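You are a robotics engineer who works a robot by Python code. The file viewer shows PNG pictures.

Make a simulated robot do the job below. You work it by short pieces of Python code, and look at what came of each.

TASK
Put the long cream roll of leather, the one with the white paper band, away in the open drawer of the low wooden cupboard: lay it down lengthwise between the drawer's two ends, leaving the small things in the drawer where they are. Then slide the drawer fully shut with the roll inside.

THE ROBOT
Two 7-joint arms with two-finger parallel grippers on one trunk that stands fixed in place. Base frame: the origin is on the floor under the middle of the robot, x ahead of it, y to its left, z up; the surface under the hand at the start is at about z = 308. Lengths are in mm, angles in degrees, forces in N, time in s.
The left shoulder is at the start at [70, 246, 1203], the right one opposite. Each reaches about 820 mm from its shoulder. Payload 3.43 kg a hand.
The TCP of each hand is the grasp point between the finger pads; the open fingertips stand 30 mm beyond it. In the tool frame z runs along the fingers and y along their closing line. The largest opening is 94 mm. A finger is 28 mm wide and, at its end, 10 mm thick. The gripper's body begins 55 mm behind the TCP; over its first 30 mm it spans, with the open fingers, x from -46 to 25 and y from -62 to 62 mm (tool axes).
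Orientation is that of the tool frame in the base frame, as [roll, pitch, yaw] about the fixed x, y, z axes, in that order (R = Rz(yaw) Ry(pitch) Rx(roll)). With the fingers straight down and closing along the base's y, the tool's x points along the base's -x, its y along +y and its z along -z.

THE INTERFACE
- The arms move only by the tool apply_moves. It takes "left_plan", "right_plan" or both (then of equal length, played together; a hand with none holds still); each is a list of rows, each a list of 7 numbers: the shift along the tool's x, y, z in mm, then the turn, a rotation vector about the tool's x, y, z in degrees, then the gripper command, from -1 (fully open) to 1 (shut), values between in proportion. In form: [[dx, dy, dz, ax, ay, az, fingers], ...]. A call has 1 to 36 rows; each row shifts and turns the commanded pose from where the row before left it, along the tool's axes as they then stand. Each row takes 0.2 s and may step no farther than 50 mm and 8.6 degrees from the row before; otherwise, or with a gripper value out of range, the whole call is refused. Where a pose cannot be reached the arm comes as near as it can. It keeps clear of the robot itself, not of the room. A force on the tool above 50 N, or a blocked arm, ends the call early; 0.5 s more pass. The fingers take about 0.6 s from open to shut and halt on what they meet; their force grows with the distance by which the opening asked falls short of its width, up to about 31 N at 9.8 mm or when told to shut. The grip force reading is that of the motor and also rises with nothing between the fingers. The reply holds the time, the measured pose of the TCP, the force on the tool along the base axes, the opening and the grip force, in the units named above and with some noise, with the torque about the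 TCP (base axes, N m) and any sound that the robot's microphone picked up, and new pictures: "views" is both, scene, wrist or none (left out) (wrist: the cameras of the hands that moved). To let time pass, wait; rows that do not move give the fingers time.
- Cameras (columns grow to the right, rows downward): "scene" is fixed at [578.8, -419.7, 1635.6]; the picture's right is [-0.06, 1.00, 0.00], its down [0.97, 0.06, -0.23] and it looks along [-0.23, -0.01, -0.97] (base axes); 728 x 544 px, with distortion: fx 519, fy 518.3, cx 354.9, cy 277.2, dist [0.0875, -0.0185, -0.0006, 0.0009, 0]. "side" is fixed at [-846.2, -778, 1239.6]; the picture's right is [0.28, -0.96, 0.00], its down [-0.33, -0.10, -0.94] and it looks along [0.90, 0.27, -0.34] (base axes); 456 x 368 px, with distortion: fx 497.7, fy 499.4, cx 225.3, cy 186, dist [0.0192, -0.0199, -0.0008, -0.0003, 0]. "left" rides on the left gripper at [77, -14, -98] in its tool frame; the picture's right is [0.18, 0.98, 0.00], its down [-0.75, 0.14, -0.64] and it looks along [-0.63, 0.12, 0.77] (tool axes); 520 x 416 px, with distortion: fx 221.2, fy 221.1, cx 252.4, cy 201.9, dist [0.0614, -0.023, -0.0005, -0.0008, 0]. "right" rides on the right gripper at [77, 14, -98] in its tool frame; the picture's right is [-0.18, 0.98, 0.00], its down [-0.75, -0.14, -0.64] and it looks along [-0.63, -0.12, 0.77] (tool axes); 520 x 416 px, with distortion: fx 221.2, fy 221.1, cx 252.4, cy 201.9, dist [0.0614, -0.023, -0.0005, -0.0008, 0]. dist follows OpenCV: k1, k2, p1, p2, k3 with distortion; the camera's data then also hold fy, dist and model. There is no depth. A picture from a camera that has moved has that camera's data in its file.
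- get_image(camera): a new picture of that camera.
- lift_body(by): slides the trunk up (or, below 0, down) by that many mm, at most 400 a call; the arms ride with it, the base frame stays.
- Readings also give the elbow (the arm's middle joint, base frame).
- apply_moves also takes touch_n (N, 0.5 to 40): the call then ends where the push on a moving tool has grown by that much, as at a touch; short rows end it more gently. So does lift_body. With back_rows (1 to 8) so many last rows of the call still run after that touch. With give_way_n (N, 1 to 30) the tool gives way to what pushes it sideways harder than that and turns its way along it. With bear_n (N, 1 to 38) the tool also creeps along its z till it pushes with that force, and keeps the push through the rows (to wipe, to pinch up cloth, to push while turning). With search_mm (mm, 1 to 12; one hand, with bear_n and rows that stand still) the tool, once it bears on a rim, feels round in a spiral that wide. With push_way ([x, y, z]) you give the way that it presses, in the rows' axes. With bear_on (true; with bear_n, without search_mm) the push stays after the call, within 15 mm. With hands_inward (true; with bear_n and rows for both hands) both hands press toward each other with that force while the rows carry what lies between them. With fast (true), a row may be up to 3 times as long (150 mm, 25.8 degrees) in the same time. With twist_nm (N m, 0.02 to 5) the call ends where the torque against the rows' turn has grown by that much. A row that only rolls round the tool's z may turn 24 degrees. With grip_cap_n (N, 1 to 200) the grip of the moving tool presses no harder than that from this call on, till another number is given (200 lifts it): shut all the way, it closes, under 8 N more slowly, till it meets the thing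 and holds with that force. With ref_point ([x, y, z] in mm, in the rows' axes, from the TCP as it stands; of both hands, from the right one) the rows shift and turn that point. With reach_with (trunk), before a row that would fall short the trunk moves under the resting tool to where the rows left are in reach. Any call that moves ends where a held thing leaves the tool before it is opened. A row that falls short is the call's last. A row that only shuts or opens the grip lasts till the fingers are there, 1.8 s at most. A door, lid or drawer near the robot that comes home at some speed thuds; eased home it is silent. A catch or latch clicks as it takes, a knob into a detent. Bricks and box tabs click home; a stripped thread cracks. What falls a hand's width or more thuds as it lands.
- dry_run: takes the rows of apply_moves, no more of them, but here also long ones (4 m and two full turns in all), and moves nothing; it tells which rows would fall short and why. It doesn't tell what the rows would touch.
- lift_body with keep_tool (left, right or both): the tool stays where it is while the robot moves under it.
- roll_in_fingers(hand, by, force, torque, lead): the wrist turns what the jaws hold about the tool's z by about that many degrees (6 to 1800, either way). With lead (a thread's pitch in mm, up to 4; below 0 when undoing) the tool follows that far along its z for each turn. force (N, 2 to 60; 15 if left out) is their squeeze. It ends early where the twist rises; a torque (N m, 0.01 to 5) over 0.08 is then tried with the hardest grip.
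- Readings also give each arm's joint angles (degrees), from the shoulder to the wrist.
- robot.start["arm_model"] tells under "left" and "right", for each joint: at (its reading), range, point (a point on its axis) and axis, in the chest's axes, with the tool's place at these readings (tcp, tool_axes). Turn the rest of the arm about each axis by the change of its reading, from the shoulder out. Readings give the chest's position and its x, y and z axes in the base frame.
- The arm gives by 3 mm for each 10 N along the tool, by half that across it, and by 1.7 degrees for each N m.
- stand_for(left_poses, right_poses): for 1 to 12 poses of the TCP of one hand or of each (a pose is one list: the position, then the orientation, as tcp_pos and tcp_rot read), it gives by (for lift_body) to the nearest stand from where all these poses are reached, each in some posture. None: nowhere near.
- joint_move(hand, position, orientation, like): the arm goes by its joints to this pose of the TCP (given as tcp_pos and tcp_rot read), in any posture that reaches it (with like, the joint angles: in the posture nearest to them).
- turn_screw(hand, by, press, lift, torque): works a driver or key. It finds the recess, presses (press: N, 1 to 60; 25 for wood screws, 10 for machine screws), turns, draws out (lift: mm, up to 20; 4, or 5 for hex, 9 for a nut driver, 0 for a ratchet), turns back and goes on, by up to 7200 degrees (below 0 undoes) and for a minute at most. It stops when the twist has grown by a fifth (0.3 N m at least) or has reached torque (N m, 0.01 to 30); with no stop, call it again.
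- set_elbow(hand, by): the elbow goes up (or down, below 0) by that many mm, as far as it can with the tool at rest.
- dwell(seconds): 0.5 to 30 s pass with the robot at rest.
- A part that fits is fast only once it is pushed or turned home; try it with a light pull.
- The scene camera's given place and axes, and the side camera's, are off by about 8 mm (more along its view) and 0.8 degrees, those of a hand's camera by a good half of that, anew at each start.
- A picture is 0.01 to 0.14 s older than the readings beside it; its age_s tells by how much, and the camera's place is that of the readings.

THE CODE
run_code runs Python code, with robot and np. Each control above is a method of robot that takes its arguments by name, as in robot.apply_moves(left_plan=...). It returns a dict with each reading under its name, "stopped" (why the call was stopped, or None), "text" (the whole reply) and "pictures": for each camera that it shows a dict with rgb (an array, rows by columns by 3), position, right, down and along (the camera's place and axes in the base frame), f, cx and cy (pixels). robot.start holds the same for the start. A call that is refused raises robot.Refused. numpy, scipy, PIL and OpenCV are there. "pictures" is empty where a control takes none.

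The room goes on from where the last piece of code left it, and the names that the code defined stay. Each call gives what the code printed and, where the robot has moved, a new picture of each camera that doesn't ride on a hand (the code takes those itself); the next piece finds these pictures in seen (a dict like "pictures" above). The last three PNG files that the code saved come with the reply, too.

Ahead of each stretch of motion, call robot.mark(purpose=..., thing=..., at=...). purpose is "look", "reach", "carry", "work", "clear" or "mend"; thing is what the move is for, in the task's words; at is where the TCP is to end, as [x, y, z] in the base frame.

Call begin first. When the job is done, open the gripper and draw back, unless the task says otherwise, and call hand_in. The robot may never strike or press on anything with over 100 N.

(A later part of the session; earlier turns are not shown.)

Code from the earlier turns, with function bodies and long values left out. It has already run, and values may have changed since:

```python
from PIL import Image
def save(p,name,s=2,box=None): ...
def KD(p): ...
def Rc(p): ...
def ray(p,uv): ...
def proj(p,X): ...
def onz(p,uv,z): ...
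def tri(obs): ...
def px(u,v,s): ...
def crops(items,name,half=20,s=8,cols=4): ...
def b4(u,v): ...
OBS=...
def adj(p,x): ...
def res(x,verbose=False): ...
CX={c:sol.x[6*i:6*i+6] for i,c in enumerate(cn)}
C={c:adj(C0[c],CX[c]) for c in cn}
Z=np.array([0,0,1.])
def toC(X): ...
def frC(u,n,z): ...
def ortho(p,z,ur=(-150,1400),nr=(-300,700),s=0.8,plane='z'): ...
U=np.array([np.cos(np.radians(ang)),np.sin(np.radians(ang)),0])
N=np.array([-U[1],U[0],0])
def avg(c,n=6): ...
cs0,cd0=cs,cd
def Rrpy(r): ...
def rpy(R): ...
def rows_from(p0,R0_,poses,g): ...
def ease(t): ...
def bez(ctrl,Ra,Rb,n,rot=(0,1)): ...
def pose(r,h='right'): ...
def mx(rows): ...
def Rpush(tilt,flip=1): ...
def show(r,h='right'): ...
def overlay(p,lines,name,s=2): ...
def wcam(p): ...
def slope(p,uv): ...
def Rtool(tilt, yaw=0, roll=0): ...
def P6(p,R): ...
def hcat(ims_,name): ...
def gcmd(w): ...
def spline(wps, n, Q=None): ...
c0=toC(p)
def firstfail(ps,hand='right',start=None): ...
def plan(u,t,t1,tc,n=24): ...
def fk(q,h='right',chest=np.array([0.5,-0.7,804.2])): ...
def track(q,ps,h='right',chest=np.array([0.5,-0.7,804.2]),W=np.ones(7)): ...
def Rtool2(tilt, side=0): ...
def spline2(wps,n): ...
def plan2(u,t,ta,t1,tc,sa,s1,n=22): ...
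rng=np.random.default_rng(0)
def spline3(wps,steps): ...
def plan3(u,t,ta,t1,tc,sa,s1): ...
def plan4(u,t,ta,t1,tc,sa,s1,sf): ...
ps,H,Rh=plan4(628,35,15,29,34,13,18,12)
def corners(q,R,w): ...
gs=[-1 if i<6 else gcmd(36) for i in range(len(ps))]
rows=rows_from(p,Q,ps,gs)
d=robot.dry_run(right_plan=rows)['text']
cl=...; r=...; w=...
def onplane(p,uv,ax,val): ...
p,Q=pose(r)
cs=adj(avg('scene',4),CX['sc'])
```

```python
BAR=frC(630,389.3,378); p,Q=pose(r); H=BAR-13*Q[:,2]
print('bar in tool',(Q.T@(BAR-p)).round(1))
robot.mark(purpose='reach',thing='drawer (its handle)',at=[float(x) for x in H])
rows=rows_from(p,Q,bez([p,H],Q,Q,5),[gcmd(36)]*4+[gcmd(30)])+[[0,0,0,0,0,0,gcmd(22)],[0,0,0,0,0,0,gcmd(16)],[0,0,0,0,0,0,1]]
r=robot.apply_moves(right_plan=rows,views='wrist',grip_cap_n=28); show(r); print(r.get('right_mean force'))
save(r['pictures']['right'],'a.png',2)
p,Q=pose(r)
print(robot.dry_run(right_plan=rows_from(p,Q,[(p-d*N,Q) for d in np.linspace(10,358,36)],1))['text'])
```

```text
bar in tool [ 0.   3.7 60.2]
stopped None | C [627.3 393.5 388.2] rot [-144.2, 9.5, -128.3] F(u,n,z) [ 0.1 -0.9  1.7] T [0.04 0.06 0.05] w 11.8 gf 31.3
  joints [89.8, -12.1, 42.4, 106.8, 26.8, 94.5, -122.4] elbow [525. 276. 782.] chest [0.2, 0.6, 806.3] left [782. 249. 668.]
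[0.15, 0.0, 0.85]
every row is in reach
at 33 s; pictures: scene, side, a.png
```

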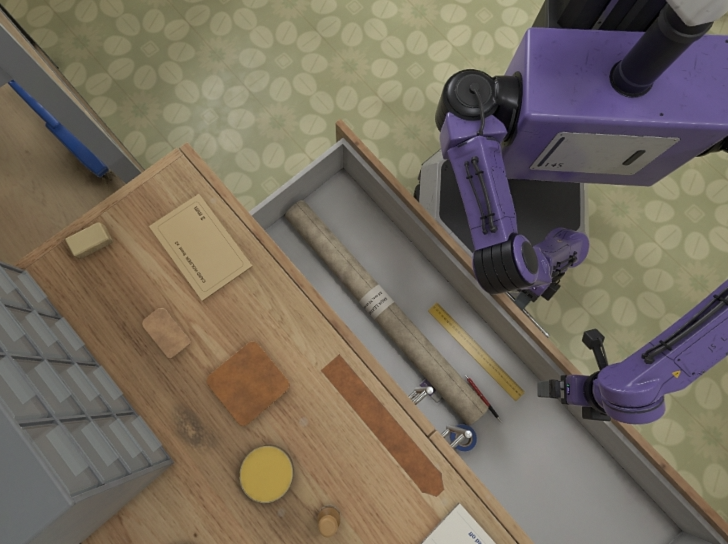

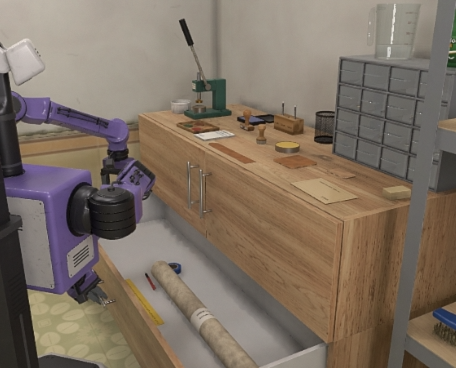

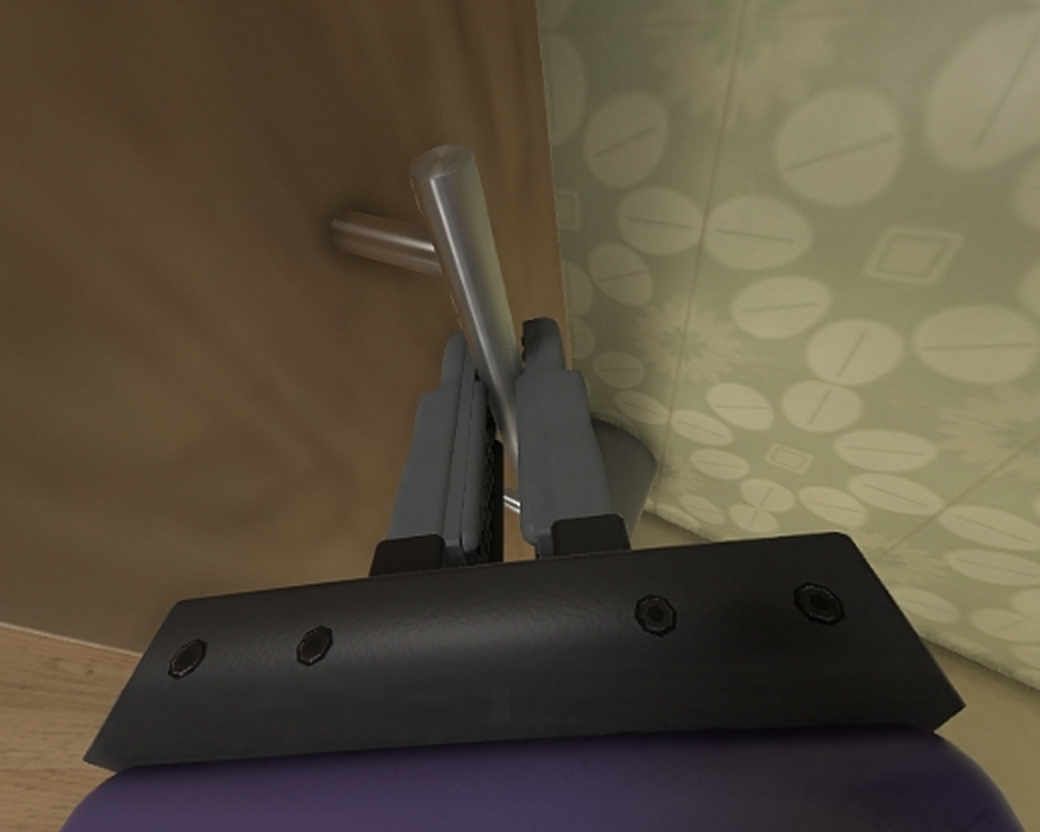

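```python
pg,Qg=pose(r); END=pg-346*N
robot.mark(purpose='work',thing='drawer (slide it shut)',at=[float(x) for x in END])
k=np.arange(36); v=ease((k+1)/9)*ease((36-k)/9); dd=np.cumsum(v)/v.sum()*205; print(np.diff(np.r_[0,dd]).round(1))
r=robot.apply_moves(right_plan=rows_from(pg,Qg,[(pg-d*N,Qg) for d in dd],1),give_way_n=10,views='wrist'); show(r); print(r['text'][:200])
trav=(pg-pose(r)[0])@N; print('travel',trav)
cl_prev=cl; cl=adj(avg('left',4),CX['L']); save(cl,'a.png',2)
t_=int(round(trav))
hcat([ortho(cl_prev,314,(590,830),(30,290),2.9),ortho(cl,314,(590,830),(30-t_,290-t_),2.9)],'b.png')
save(r['pictures']['right'],'c.png',1.5)
```

```text
[0.2 0.9 1.8 3.  4.3 5.5 6.5 7.1 7.3 7.3 7.3 7.3 7.3 7.3 7.3 7.3 7.3 7.3
 7.3 7.3 7.3 7.3 7.3 7.3 7.3 7.3 7.3 7.3 7.1 6.5 5.5 4.3 3.  1.8 0.9 0.2]
stopped None | C [626.1 199.7 387.9] rot [-145.0, 9.8, -128.3] F(u,n,z) [-1.6 10.7 -0.7] T [ 0.25  0.06 -0.01] w 11.4 gf 30.7
  joints [98.1, 11.5, 32.4, 105.2, 25.4, 69.6, -127.5] elbow [444. 184. 824.] chest [0.1, 0.8, 806.3] left [783. 250. 669.]
t: 40.4
left_tcp_pos: [550.8, -4.0, 669.2]
left_tcp_rot: [-180.0, 0.0, 179.9]
left_contact_force: [0.2, 1.1, 0.6]
left_ft_torque: [0.0, -0.02, 0.02]
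left_width: 93.8
left_gripper_force: 0.1
left_joint
travel 193.81796872323267
at 40 s; pictures: scene, side, a.png, b.png, c.png
```

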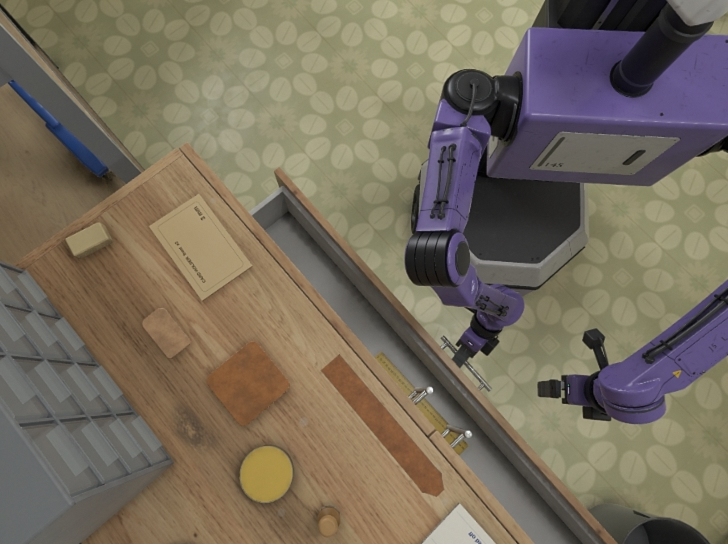

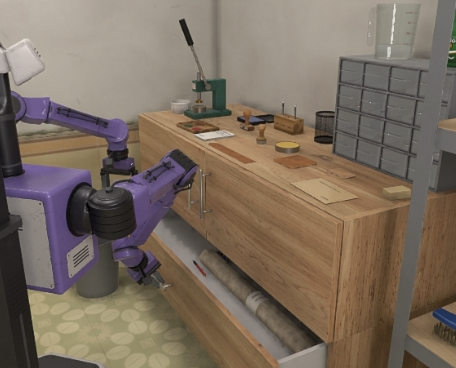

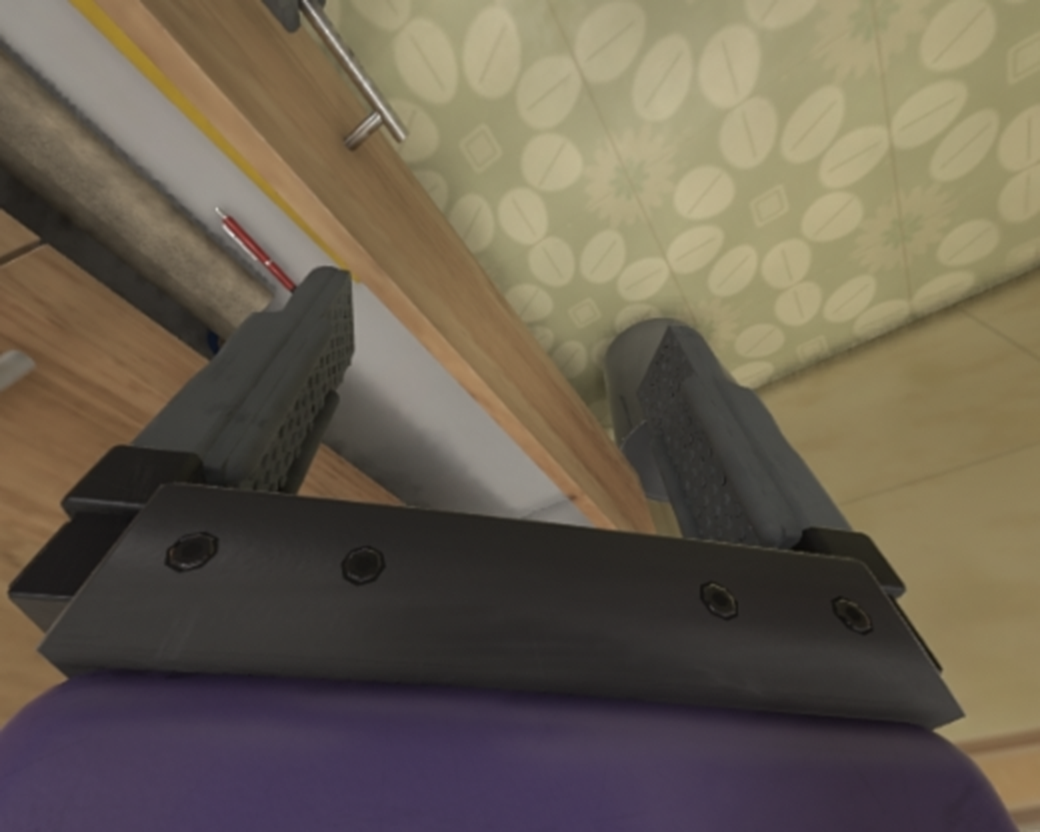

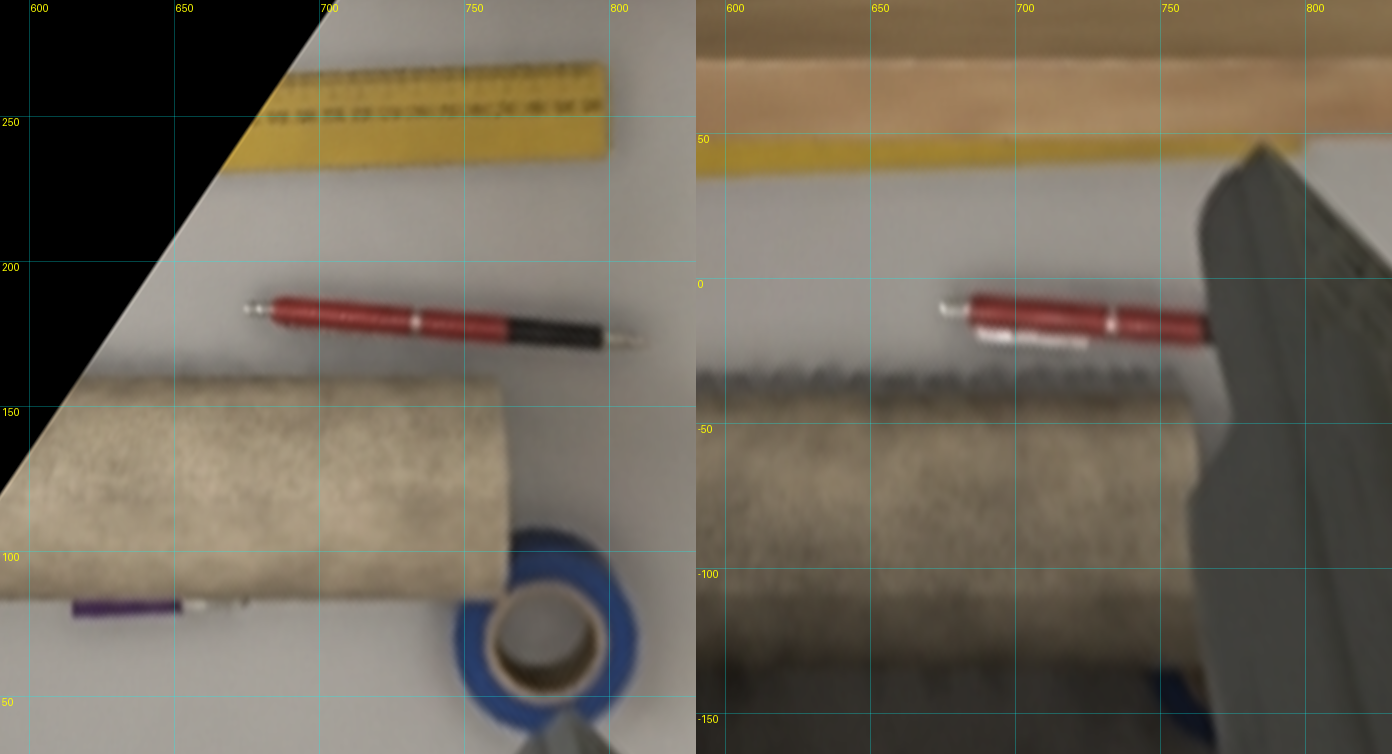

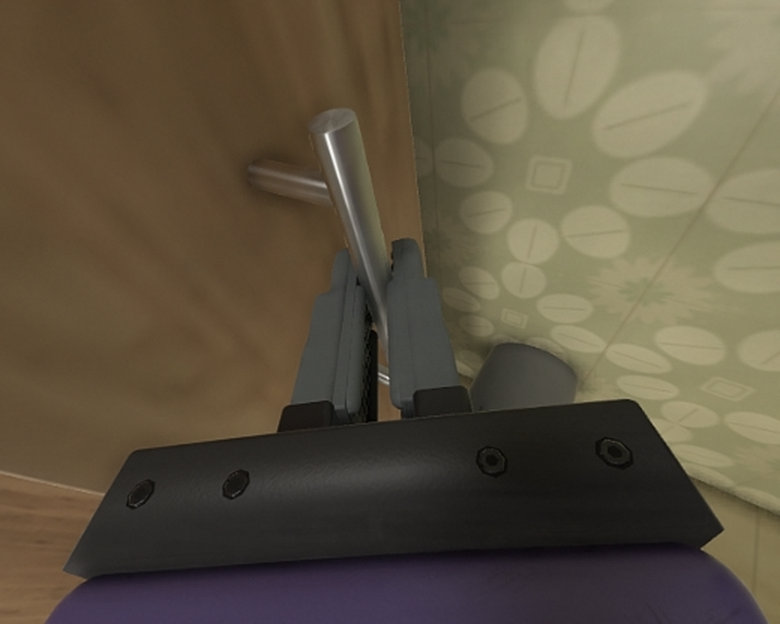

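```python
ch=np.array(r['chest position'])
o=track([89.8, -12.1, 42.4, 106.8, 26.8, 94.5, -122.4],[(pg-d*N,Qg) for d in np.linspace(5,194,30)],chest=ch); print('model so far',o[-1][0].round(1),toC(o[-1][1]).round(0))
p,Q=pose(r)
for d,(q,e) in zip(np.linspace(20,160,8),track(r['right_joint angles'],[(p-d*N,Q) for d in np.linspace(20,160,8)],chest=ch)):
    x,R,pts,axs=fk(q,chest=ch); print(d,q.round(0),'elbow',toC(e).round(0),'elbow axis',(np.array([U,N,Z])@axs[3]).round(2),'wrist',toC(pts[5]).round(0))
cs=adj(avg('scene',3),CX['sc']); cd=adj(avg('side',3),CX['sd'])
ortho(cs,824,(200,850),(-60,480),1.49).save('a.png'); save(cd,'b.png',4,(60,120,360,368))
ortho(cs,479,(-50,450),(-20,260),2.5).save('c.png')
```

```text
model so far [  96.9   12.5   33.5  105.    23.7   71.9 -129.1] [443. 183. 816.]
20.0 [  98.   14.   31.  104.   25.   67. -128.] elbow [437. 180. 823.] elbow axis [0.67 0.5  0.55] wrist [587. 285. 541.]
40.0 [  99.   16.   31.  102.   26.   64. -130.] elbow [429. 174. 823.] elbow axis [0.69 0.48 0.54] wrist [587. 265. 541.]
60.0 [  99.   17.   30.  100.   26.   62. -131.] elbow [421. 170. 823.] elbow axis [0.71 0.46 0.54] wrist [587. 245. 541.]
80.0 [  99.   19.   30.   98.   27.   59. -133.] elbow [414. 166. 823.] elbow axis [0.72 0.44 0.53] wrist [587. 225. 541.]
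100.0 [  99.   20.   30.   96.   29.   56. -134.] elbow [408. 162. 822.] elbow axis [0.74 0.42 0.53] wrist [587. 205. 541.]
120.0 [  98.   21.   29.   93.   30.   53. -136.] elbow [402. 159. 821.] elbow axis [0.75 0.4  0.53] wrist [587. 185. 541.]
140.0 [  98.   22.   29.   90.   32.   50. -138.] elbow [398. 157. 818.] elbow axis [0.76 0.39 0.53] wrist [587. 165. 541.]
160.0 [  97.   23.   29.   87.   34.   47. -140.] elbow [394. 155. 816.] elbow axis [0.77 0.37 0.53] wrist [587. 145. 541.]
at 40 s; pictures: a.png, b.png, c.png
```

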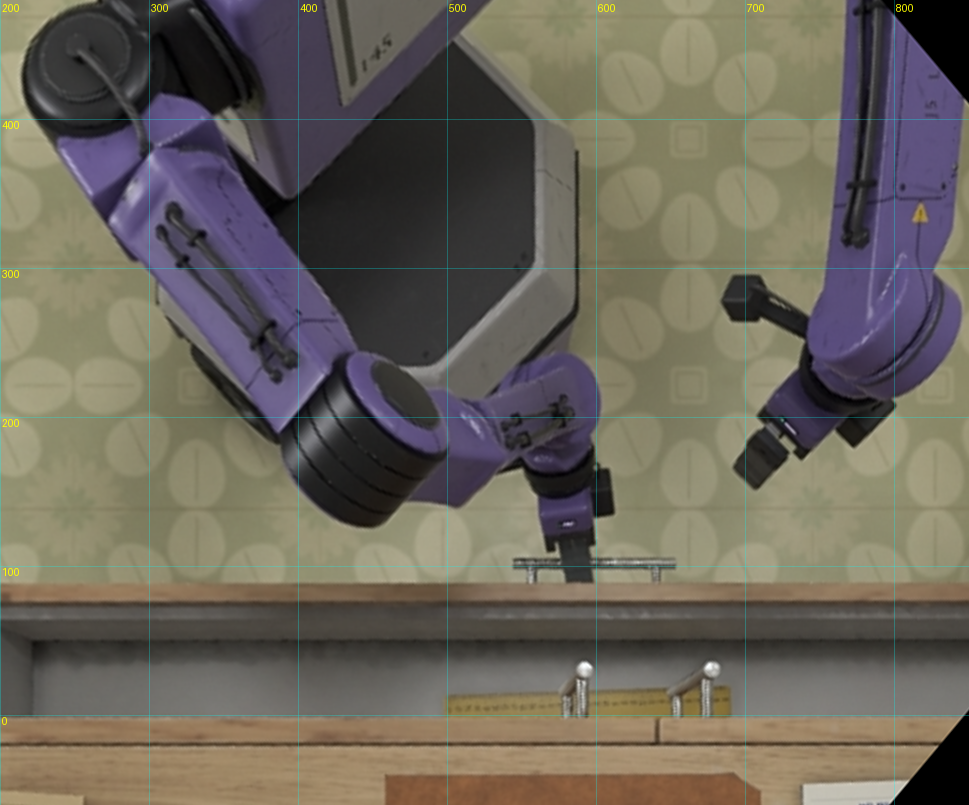

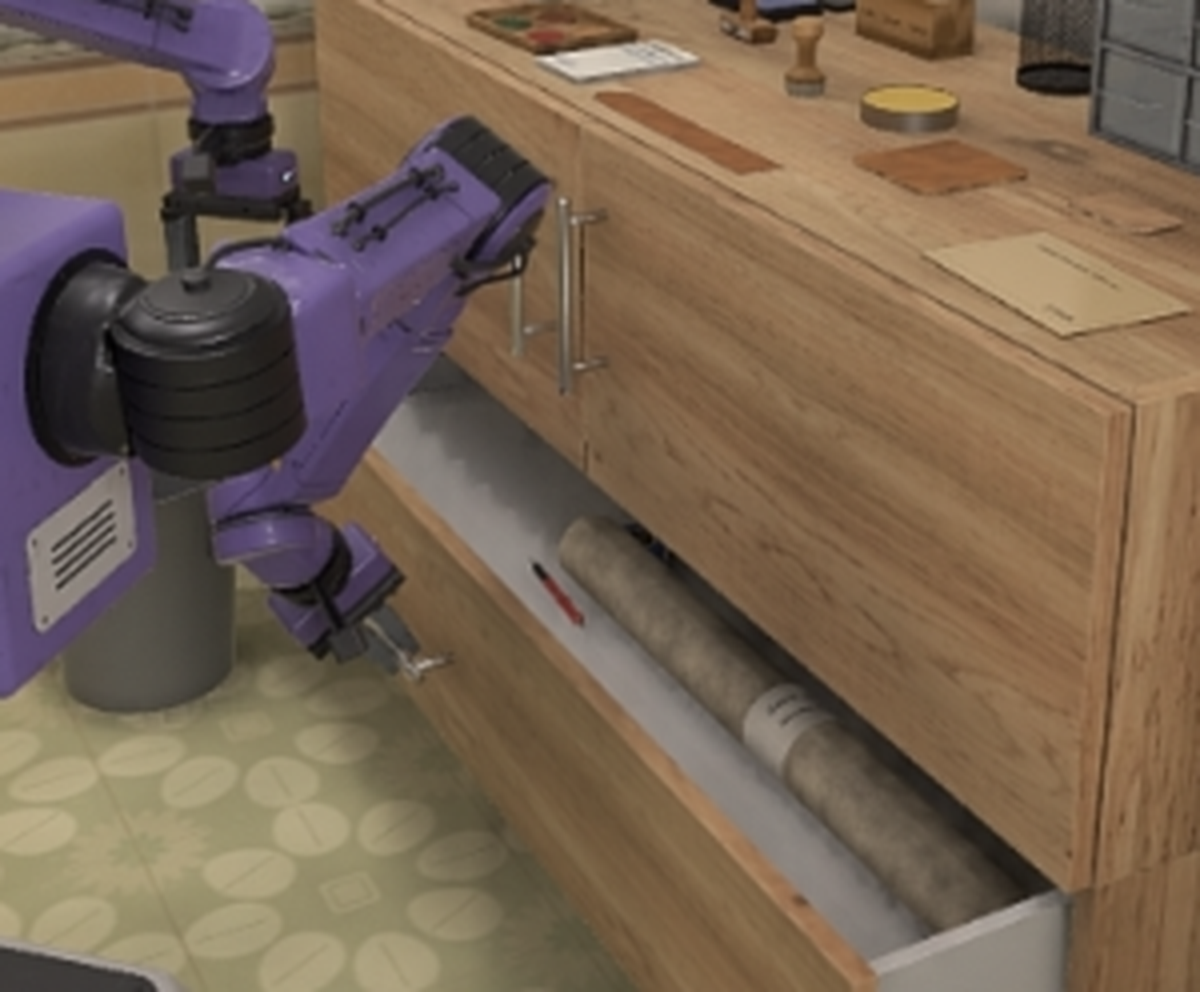

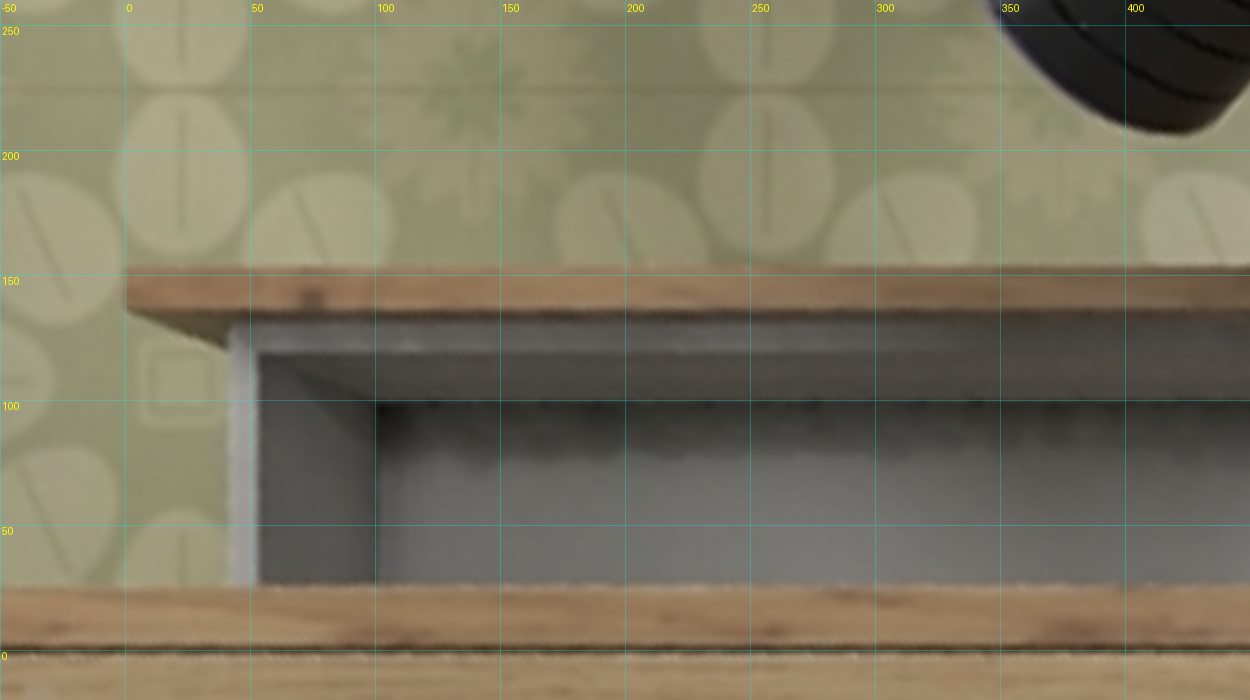

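```python
p,Q=pose(r)
robot.mark(purpose='work',thing='drawer (slide it shut)',at=[float(x) for x in p-153*N])
dd=np.cumsum([.4,1.2,2.4,3.6]+[10]*12+[4.5,4,3.5,3,2.5]+[2]*11)
r=robot.apply_moves(right_plan=rows_from(p,Q,[(p-d*N,Q) for d in dd],1),give_way_n=10,touch_n=14,views='wrist'); show(r); print(r['text'])
print('travel',(pg-pose(r)[0])@N)
cs=adj(avg('scene',3),CX['sc']); cd=adj(avg('side',4),CX['sd']); cl=adj(avg('left',3),CX['L'])
save(cd,'a.png',5,(130,160,390,368)); save(cl,'b.png',2); save(r['pictures']['right'],'c.png',2)
```

```text
stopped stopped in row 32 (right hand): the force on the tool changed by as much as was asked; the commanded pose now lies on the row's line, as far along as the tool got | C [627.3  44.1 387.9] rot [-145.3, 9.5, -128.5] F(u,n,z) [1.3 2.3 0.6] T [-0.    0.03 -0.02] w 11.4 gf 30.9
  joints [98.6, 21.4, 27.4, 87.7, 35.6, 46.9, -138.8] elbow [402. 156. 820.] chest [0.5, 0.5, 806.4] left [783. 249. 669.]
t: 49.5
left_tcp_pos: [551.3, -4.5, 669.0]
left_tcp_rot: [-180.0, 0.0, 179.9]
left_contact_force: [0.3, -0.1, -0.5]
left_ft_torque: [-0.01, -0.01, -0.02]
left_width: 93.8
left_gripper_force: 0.0
left_joint angles: [129.1, -5.7, 38.7, 70.4, -6.2, -78.6, 64.8]
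left_elbow: [308.8, 199.0, 966.5]
right_tcp_pos: [586.1, -259.8, 387.9]
right_tcp_rot: [-145.3, 9.5, -128.5]
right_contact_force: [-0.7, 2.5, 0.6]
right_ft_torque: [-0.02, 0.02, -0.02]
right_width: 11.4
right_gripper_force: 30.9
right_joint angles: [98.6, 21.4, 27.4, 87.7, 35.6, 46.9, -138.8]
right_elbow: [347.2, -340.0, 820.5]
right joints allow a turn about the tool's z of: [360.0, -110.0]
trunk travel left (down, up): [-386.0, 454.0]
chest position: [0.5, 0.5, 806.4]
chest axes: [[1.0, -0.0002, -0.0002], [0.0002, 1.0, 0.0001], [0.0002, -0.0001, 1.0]]
heard: click
stopped in row 32 (right hand): the force on the tool changed by as much as was asked; the commanded pose now lies on the row's line, as far along as the tool got
travel 349.4521712623918
at 50 s; pictures: scene, side, a.png, b.png, c.png
```

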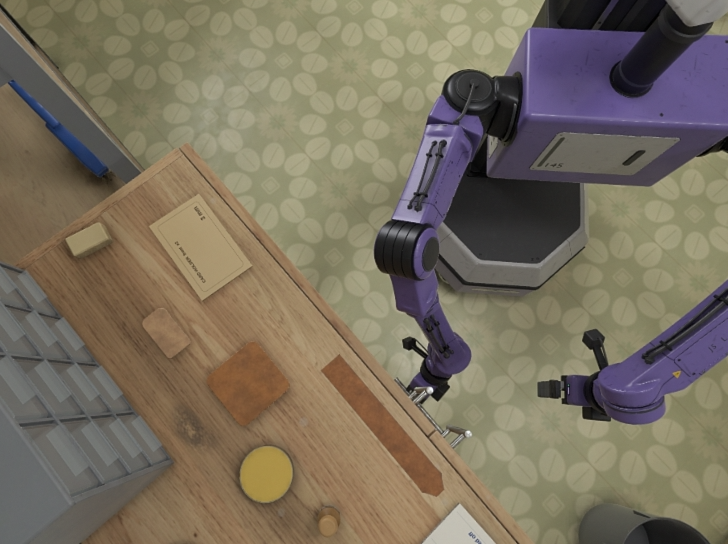

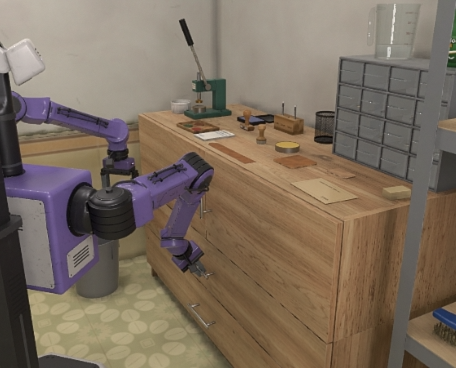

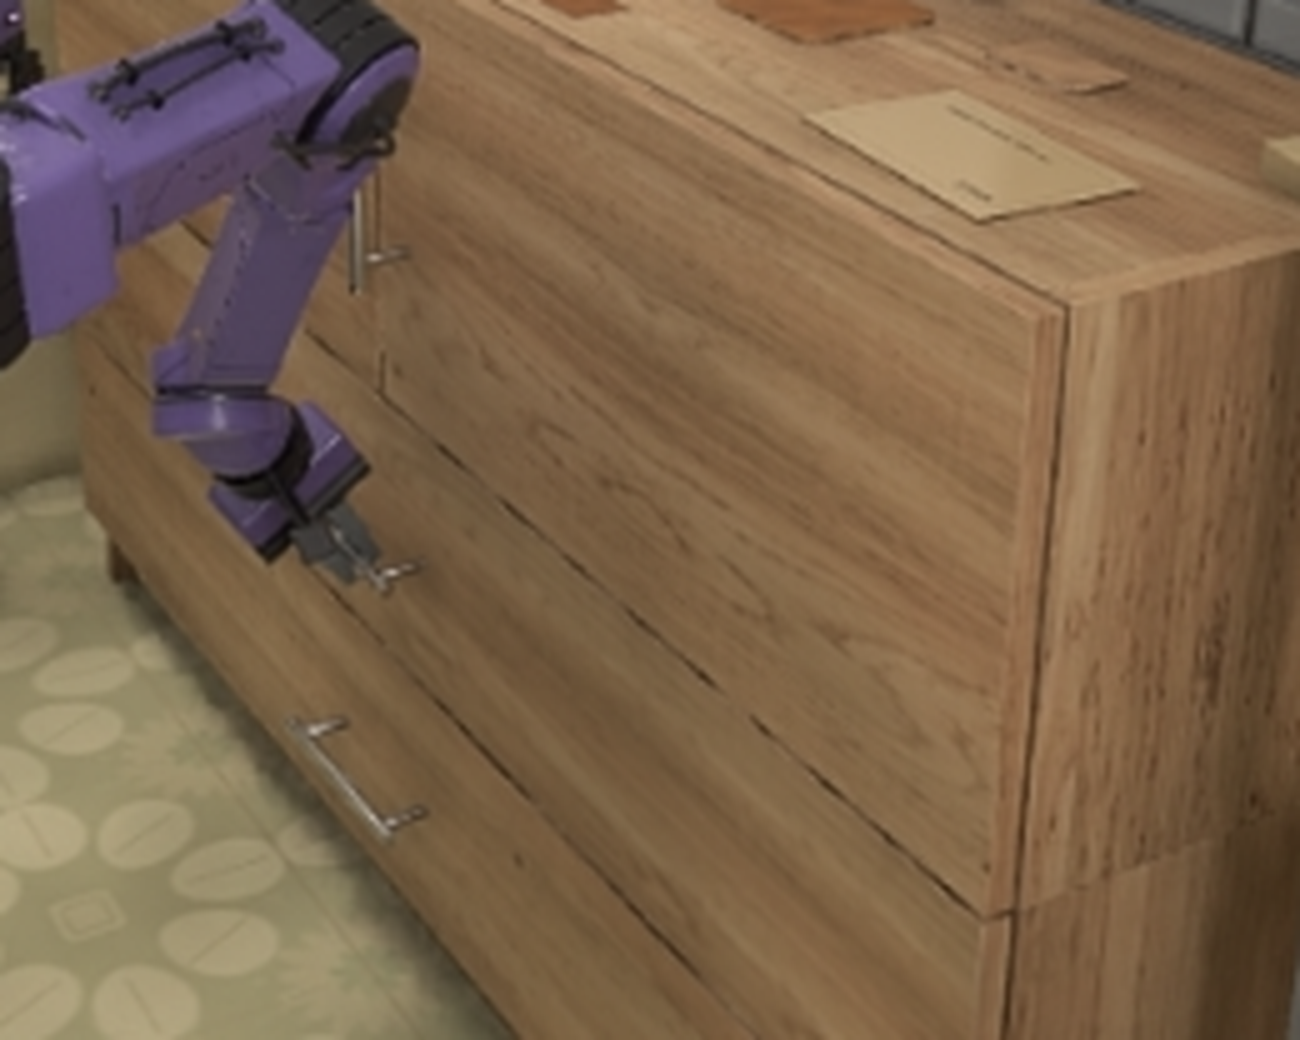

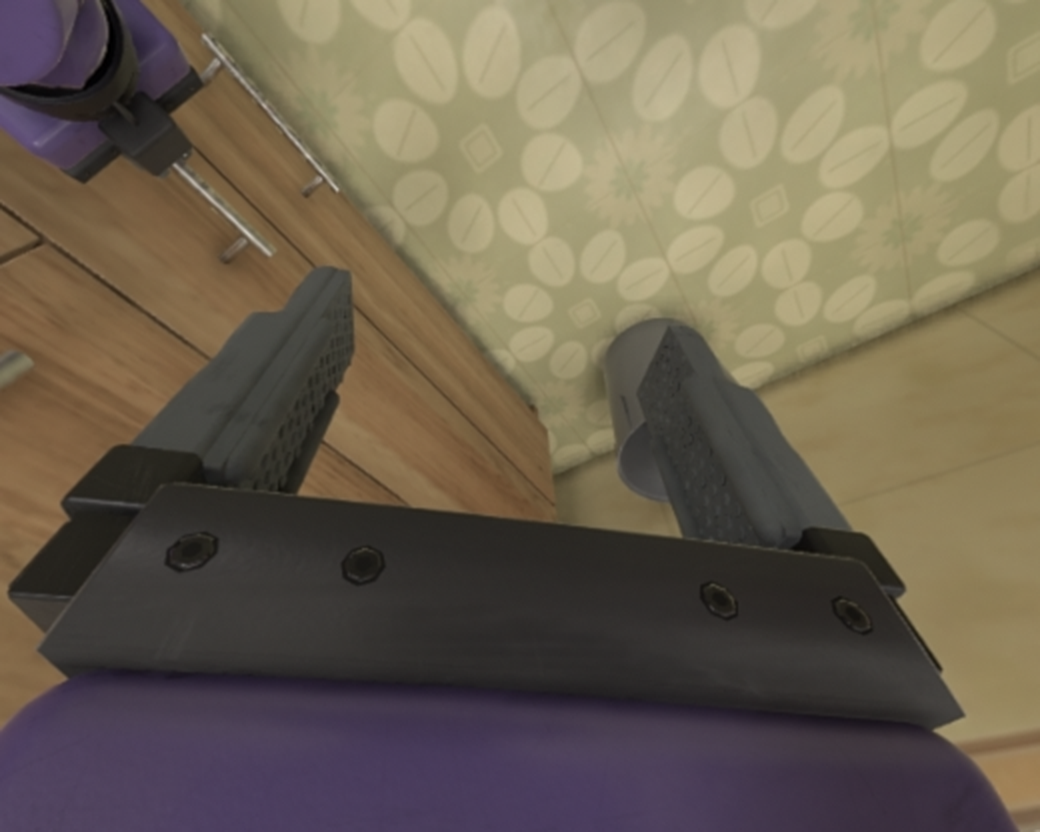

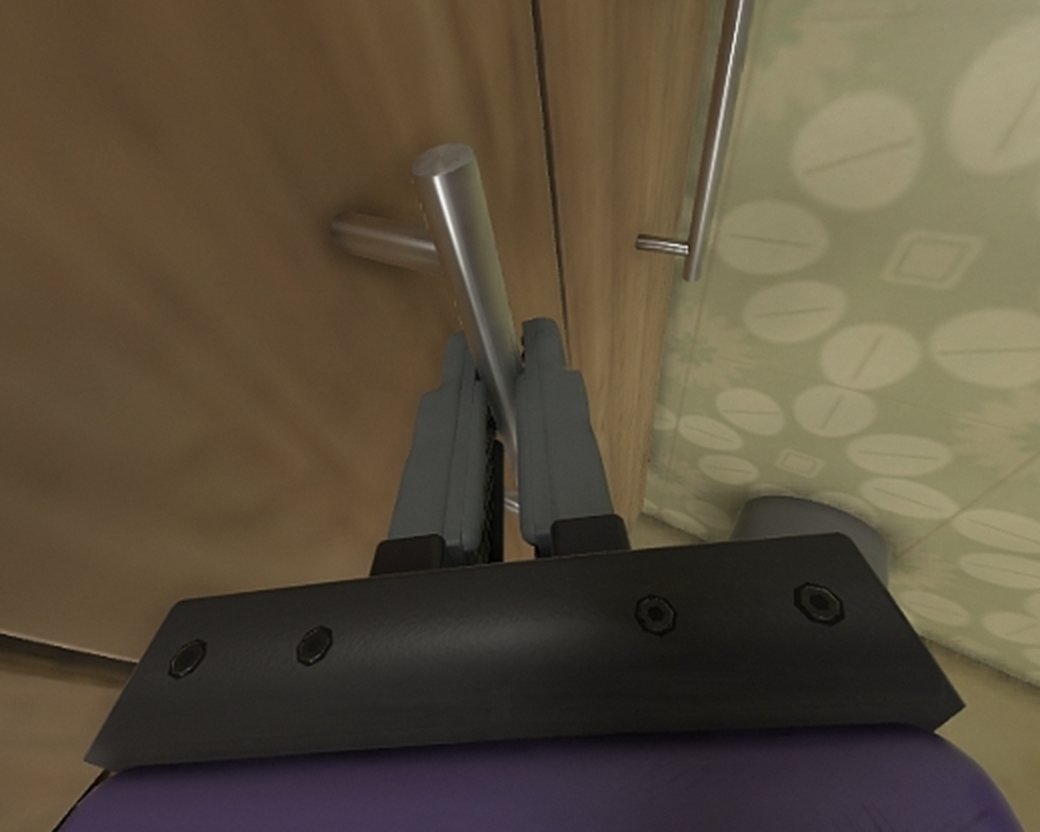

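```python
p,Q=pose(r); OUT=frC(605,180,450)
ps=bez([p,p-50*Q[:,2],p-75*Q[:,2],OUT],Q,Q,9)
rows=[[0,0,0,0,0,0,gcmd(32)],[0,0,0,0,0,0,gcmd(32)]]+rows_from(p,Q,ps,[gcmd(32)]*5+[-1]*4)
for q,_ in ps: print(toC(q).round(0),(Q.T@(q-p)).round(0))
d=robot.dry_run(right_plan=rows)['text']; print(d,mx(rows))
if d.startswith('every'):
    robot.mark(purpose='clear',thing='drawer (its handle)',at=[float(x) for x in OUT])
    r=robot.apply_moves(right_plan=rows,views='wrist',grip_cap_n=200); show(r); print([l for l in r['text'].split('\n') if 'heard' in l])
    cd=adj(avg('side',4),CX['sd']); cs=adj(avg('scene',4),CX['sc'])
    save(cd,'a.png',5,(130,160,390,368)); save(r['pictures']['right'],'b.png',2)
    Image.fromarray(np.clip(np.abs(cs['rgb'].astype(int)-cs0['rgb'].astype(int))*3,0,255).astype(np.uint8)).save('c.png')
```

```text
[626.  47. 392.] [-0.  0. -5.]
[624.  55. 403.] [ -0.   0. -19.]
[619.  68. 419.] [ -0.   2. -40.]
[615.  88. 435.] [ -0.  11. -65.]
[611. 114. 444.] [ -1.  27. -87.]
[608. 140. 448.] [  -2.   46. -105.]
[607. 161. 449.] [  -3.   62. -119.]
[605. 175. 450.] [  -3.   74. -127.]
[605. 180. 450.] [  -4.   78. -130.]
every row is in reach (np.float64(27.8), np.float64(0.0))
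stopped None | C [603.7 179.8 449.5] rot [-145.2, 9.7, -128.4] F(u,n,z) [ 0.3  0.  -0.4] T [-0.01  0.01 -0.01] w 94.2 gf 0.1
  joints [111.2, 16.9, 29.6, 116.5, 29.3, 67.1, -128.5] elbow [412. 175. 882.] chest [-0.6, -0.3, 804.5] left [783. 250. 669.]
[]
at 53 s; pictures: scene, side, a.png, b.png, c.png
```

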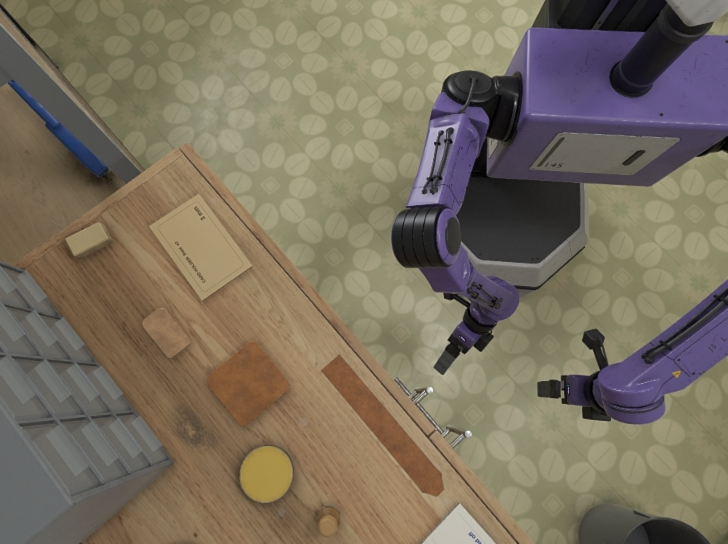

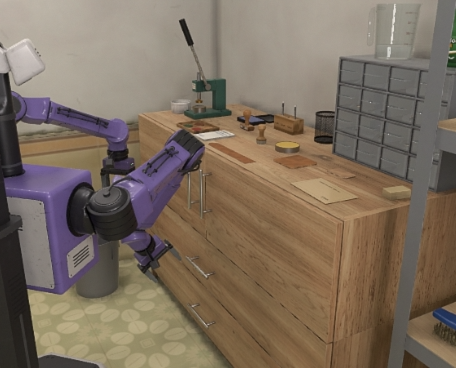

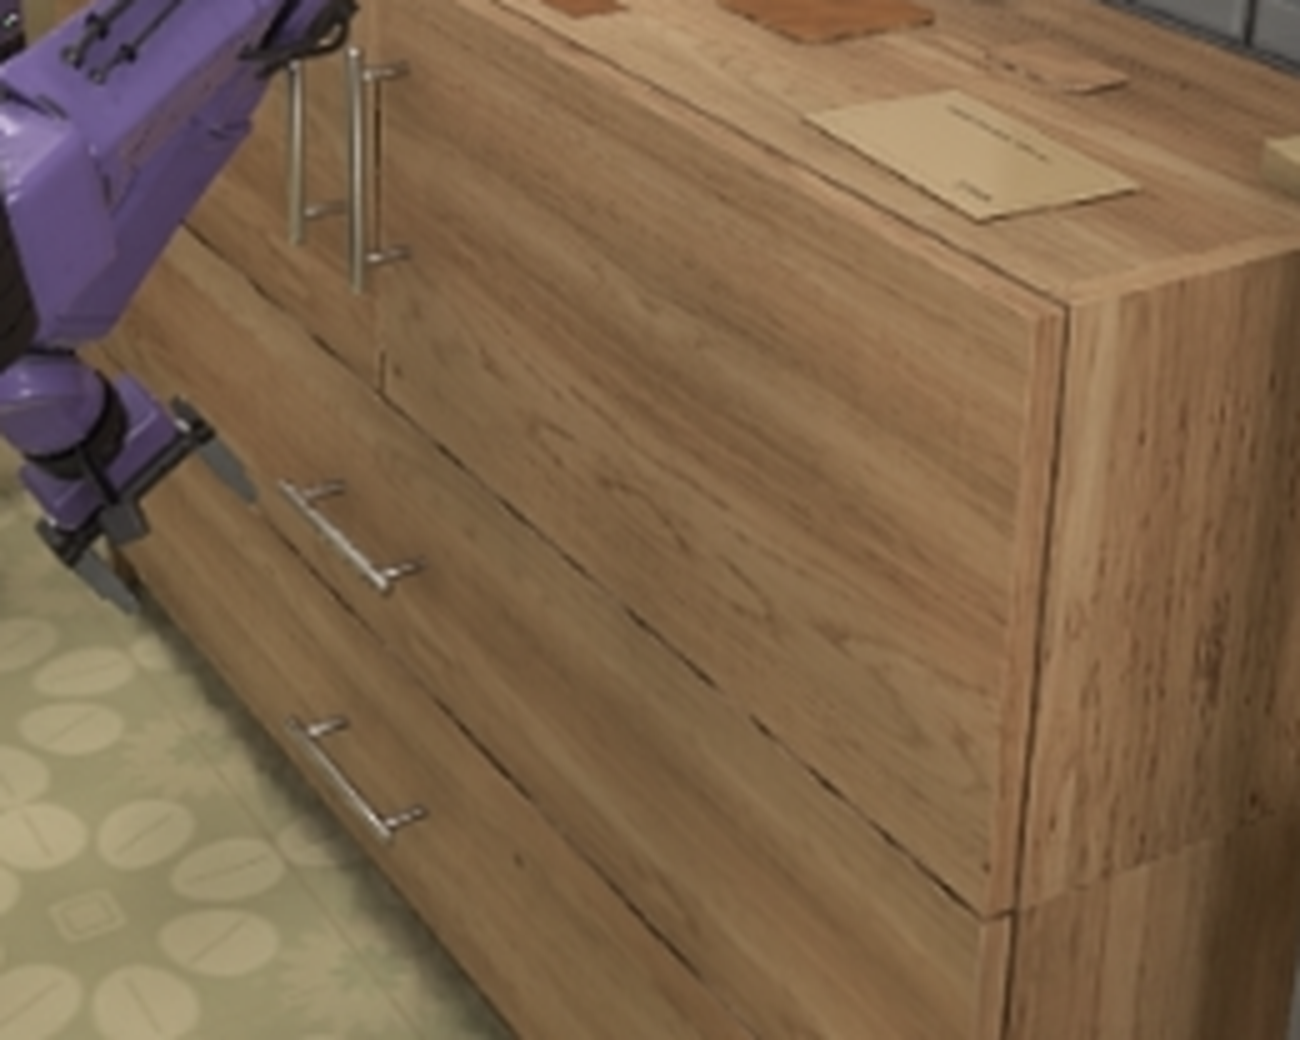

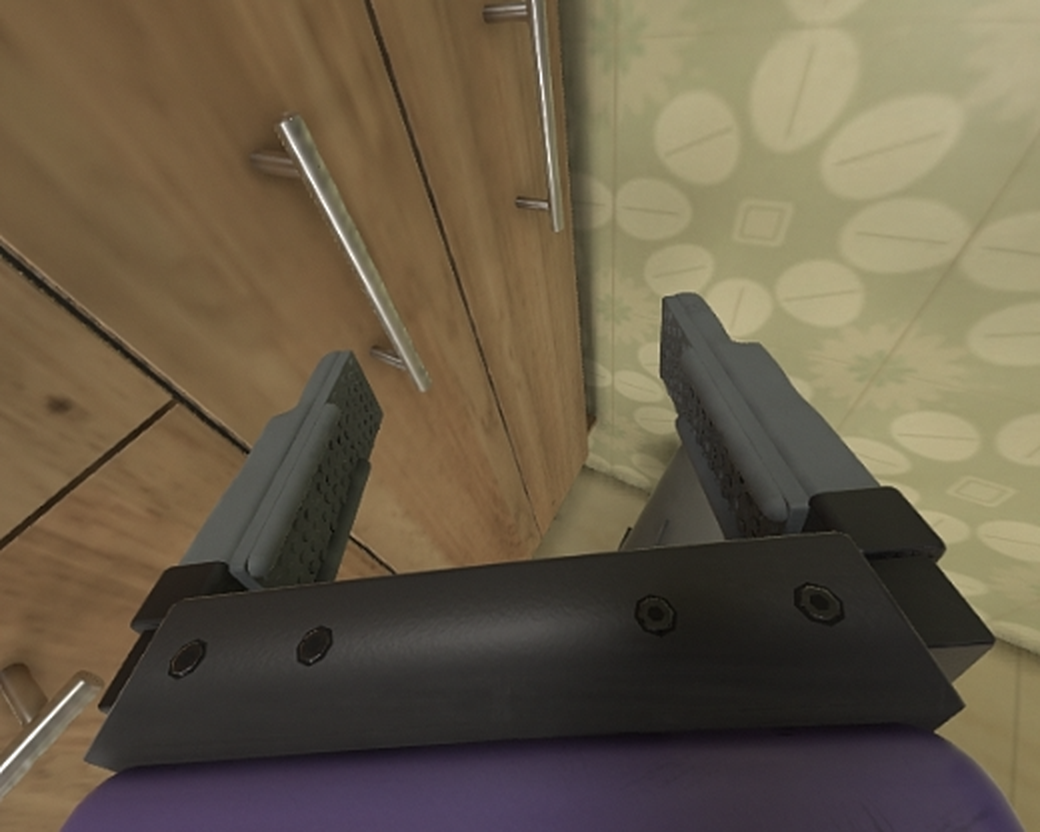

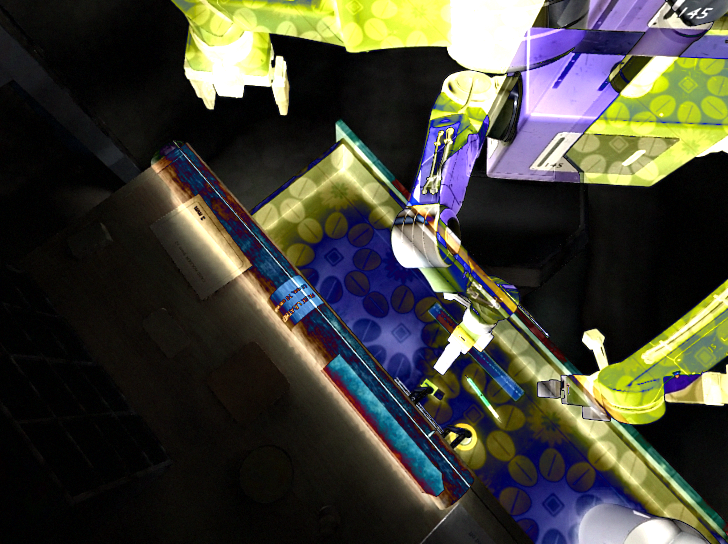

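Request:
hand_in()

```text
Handed in.
```

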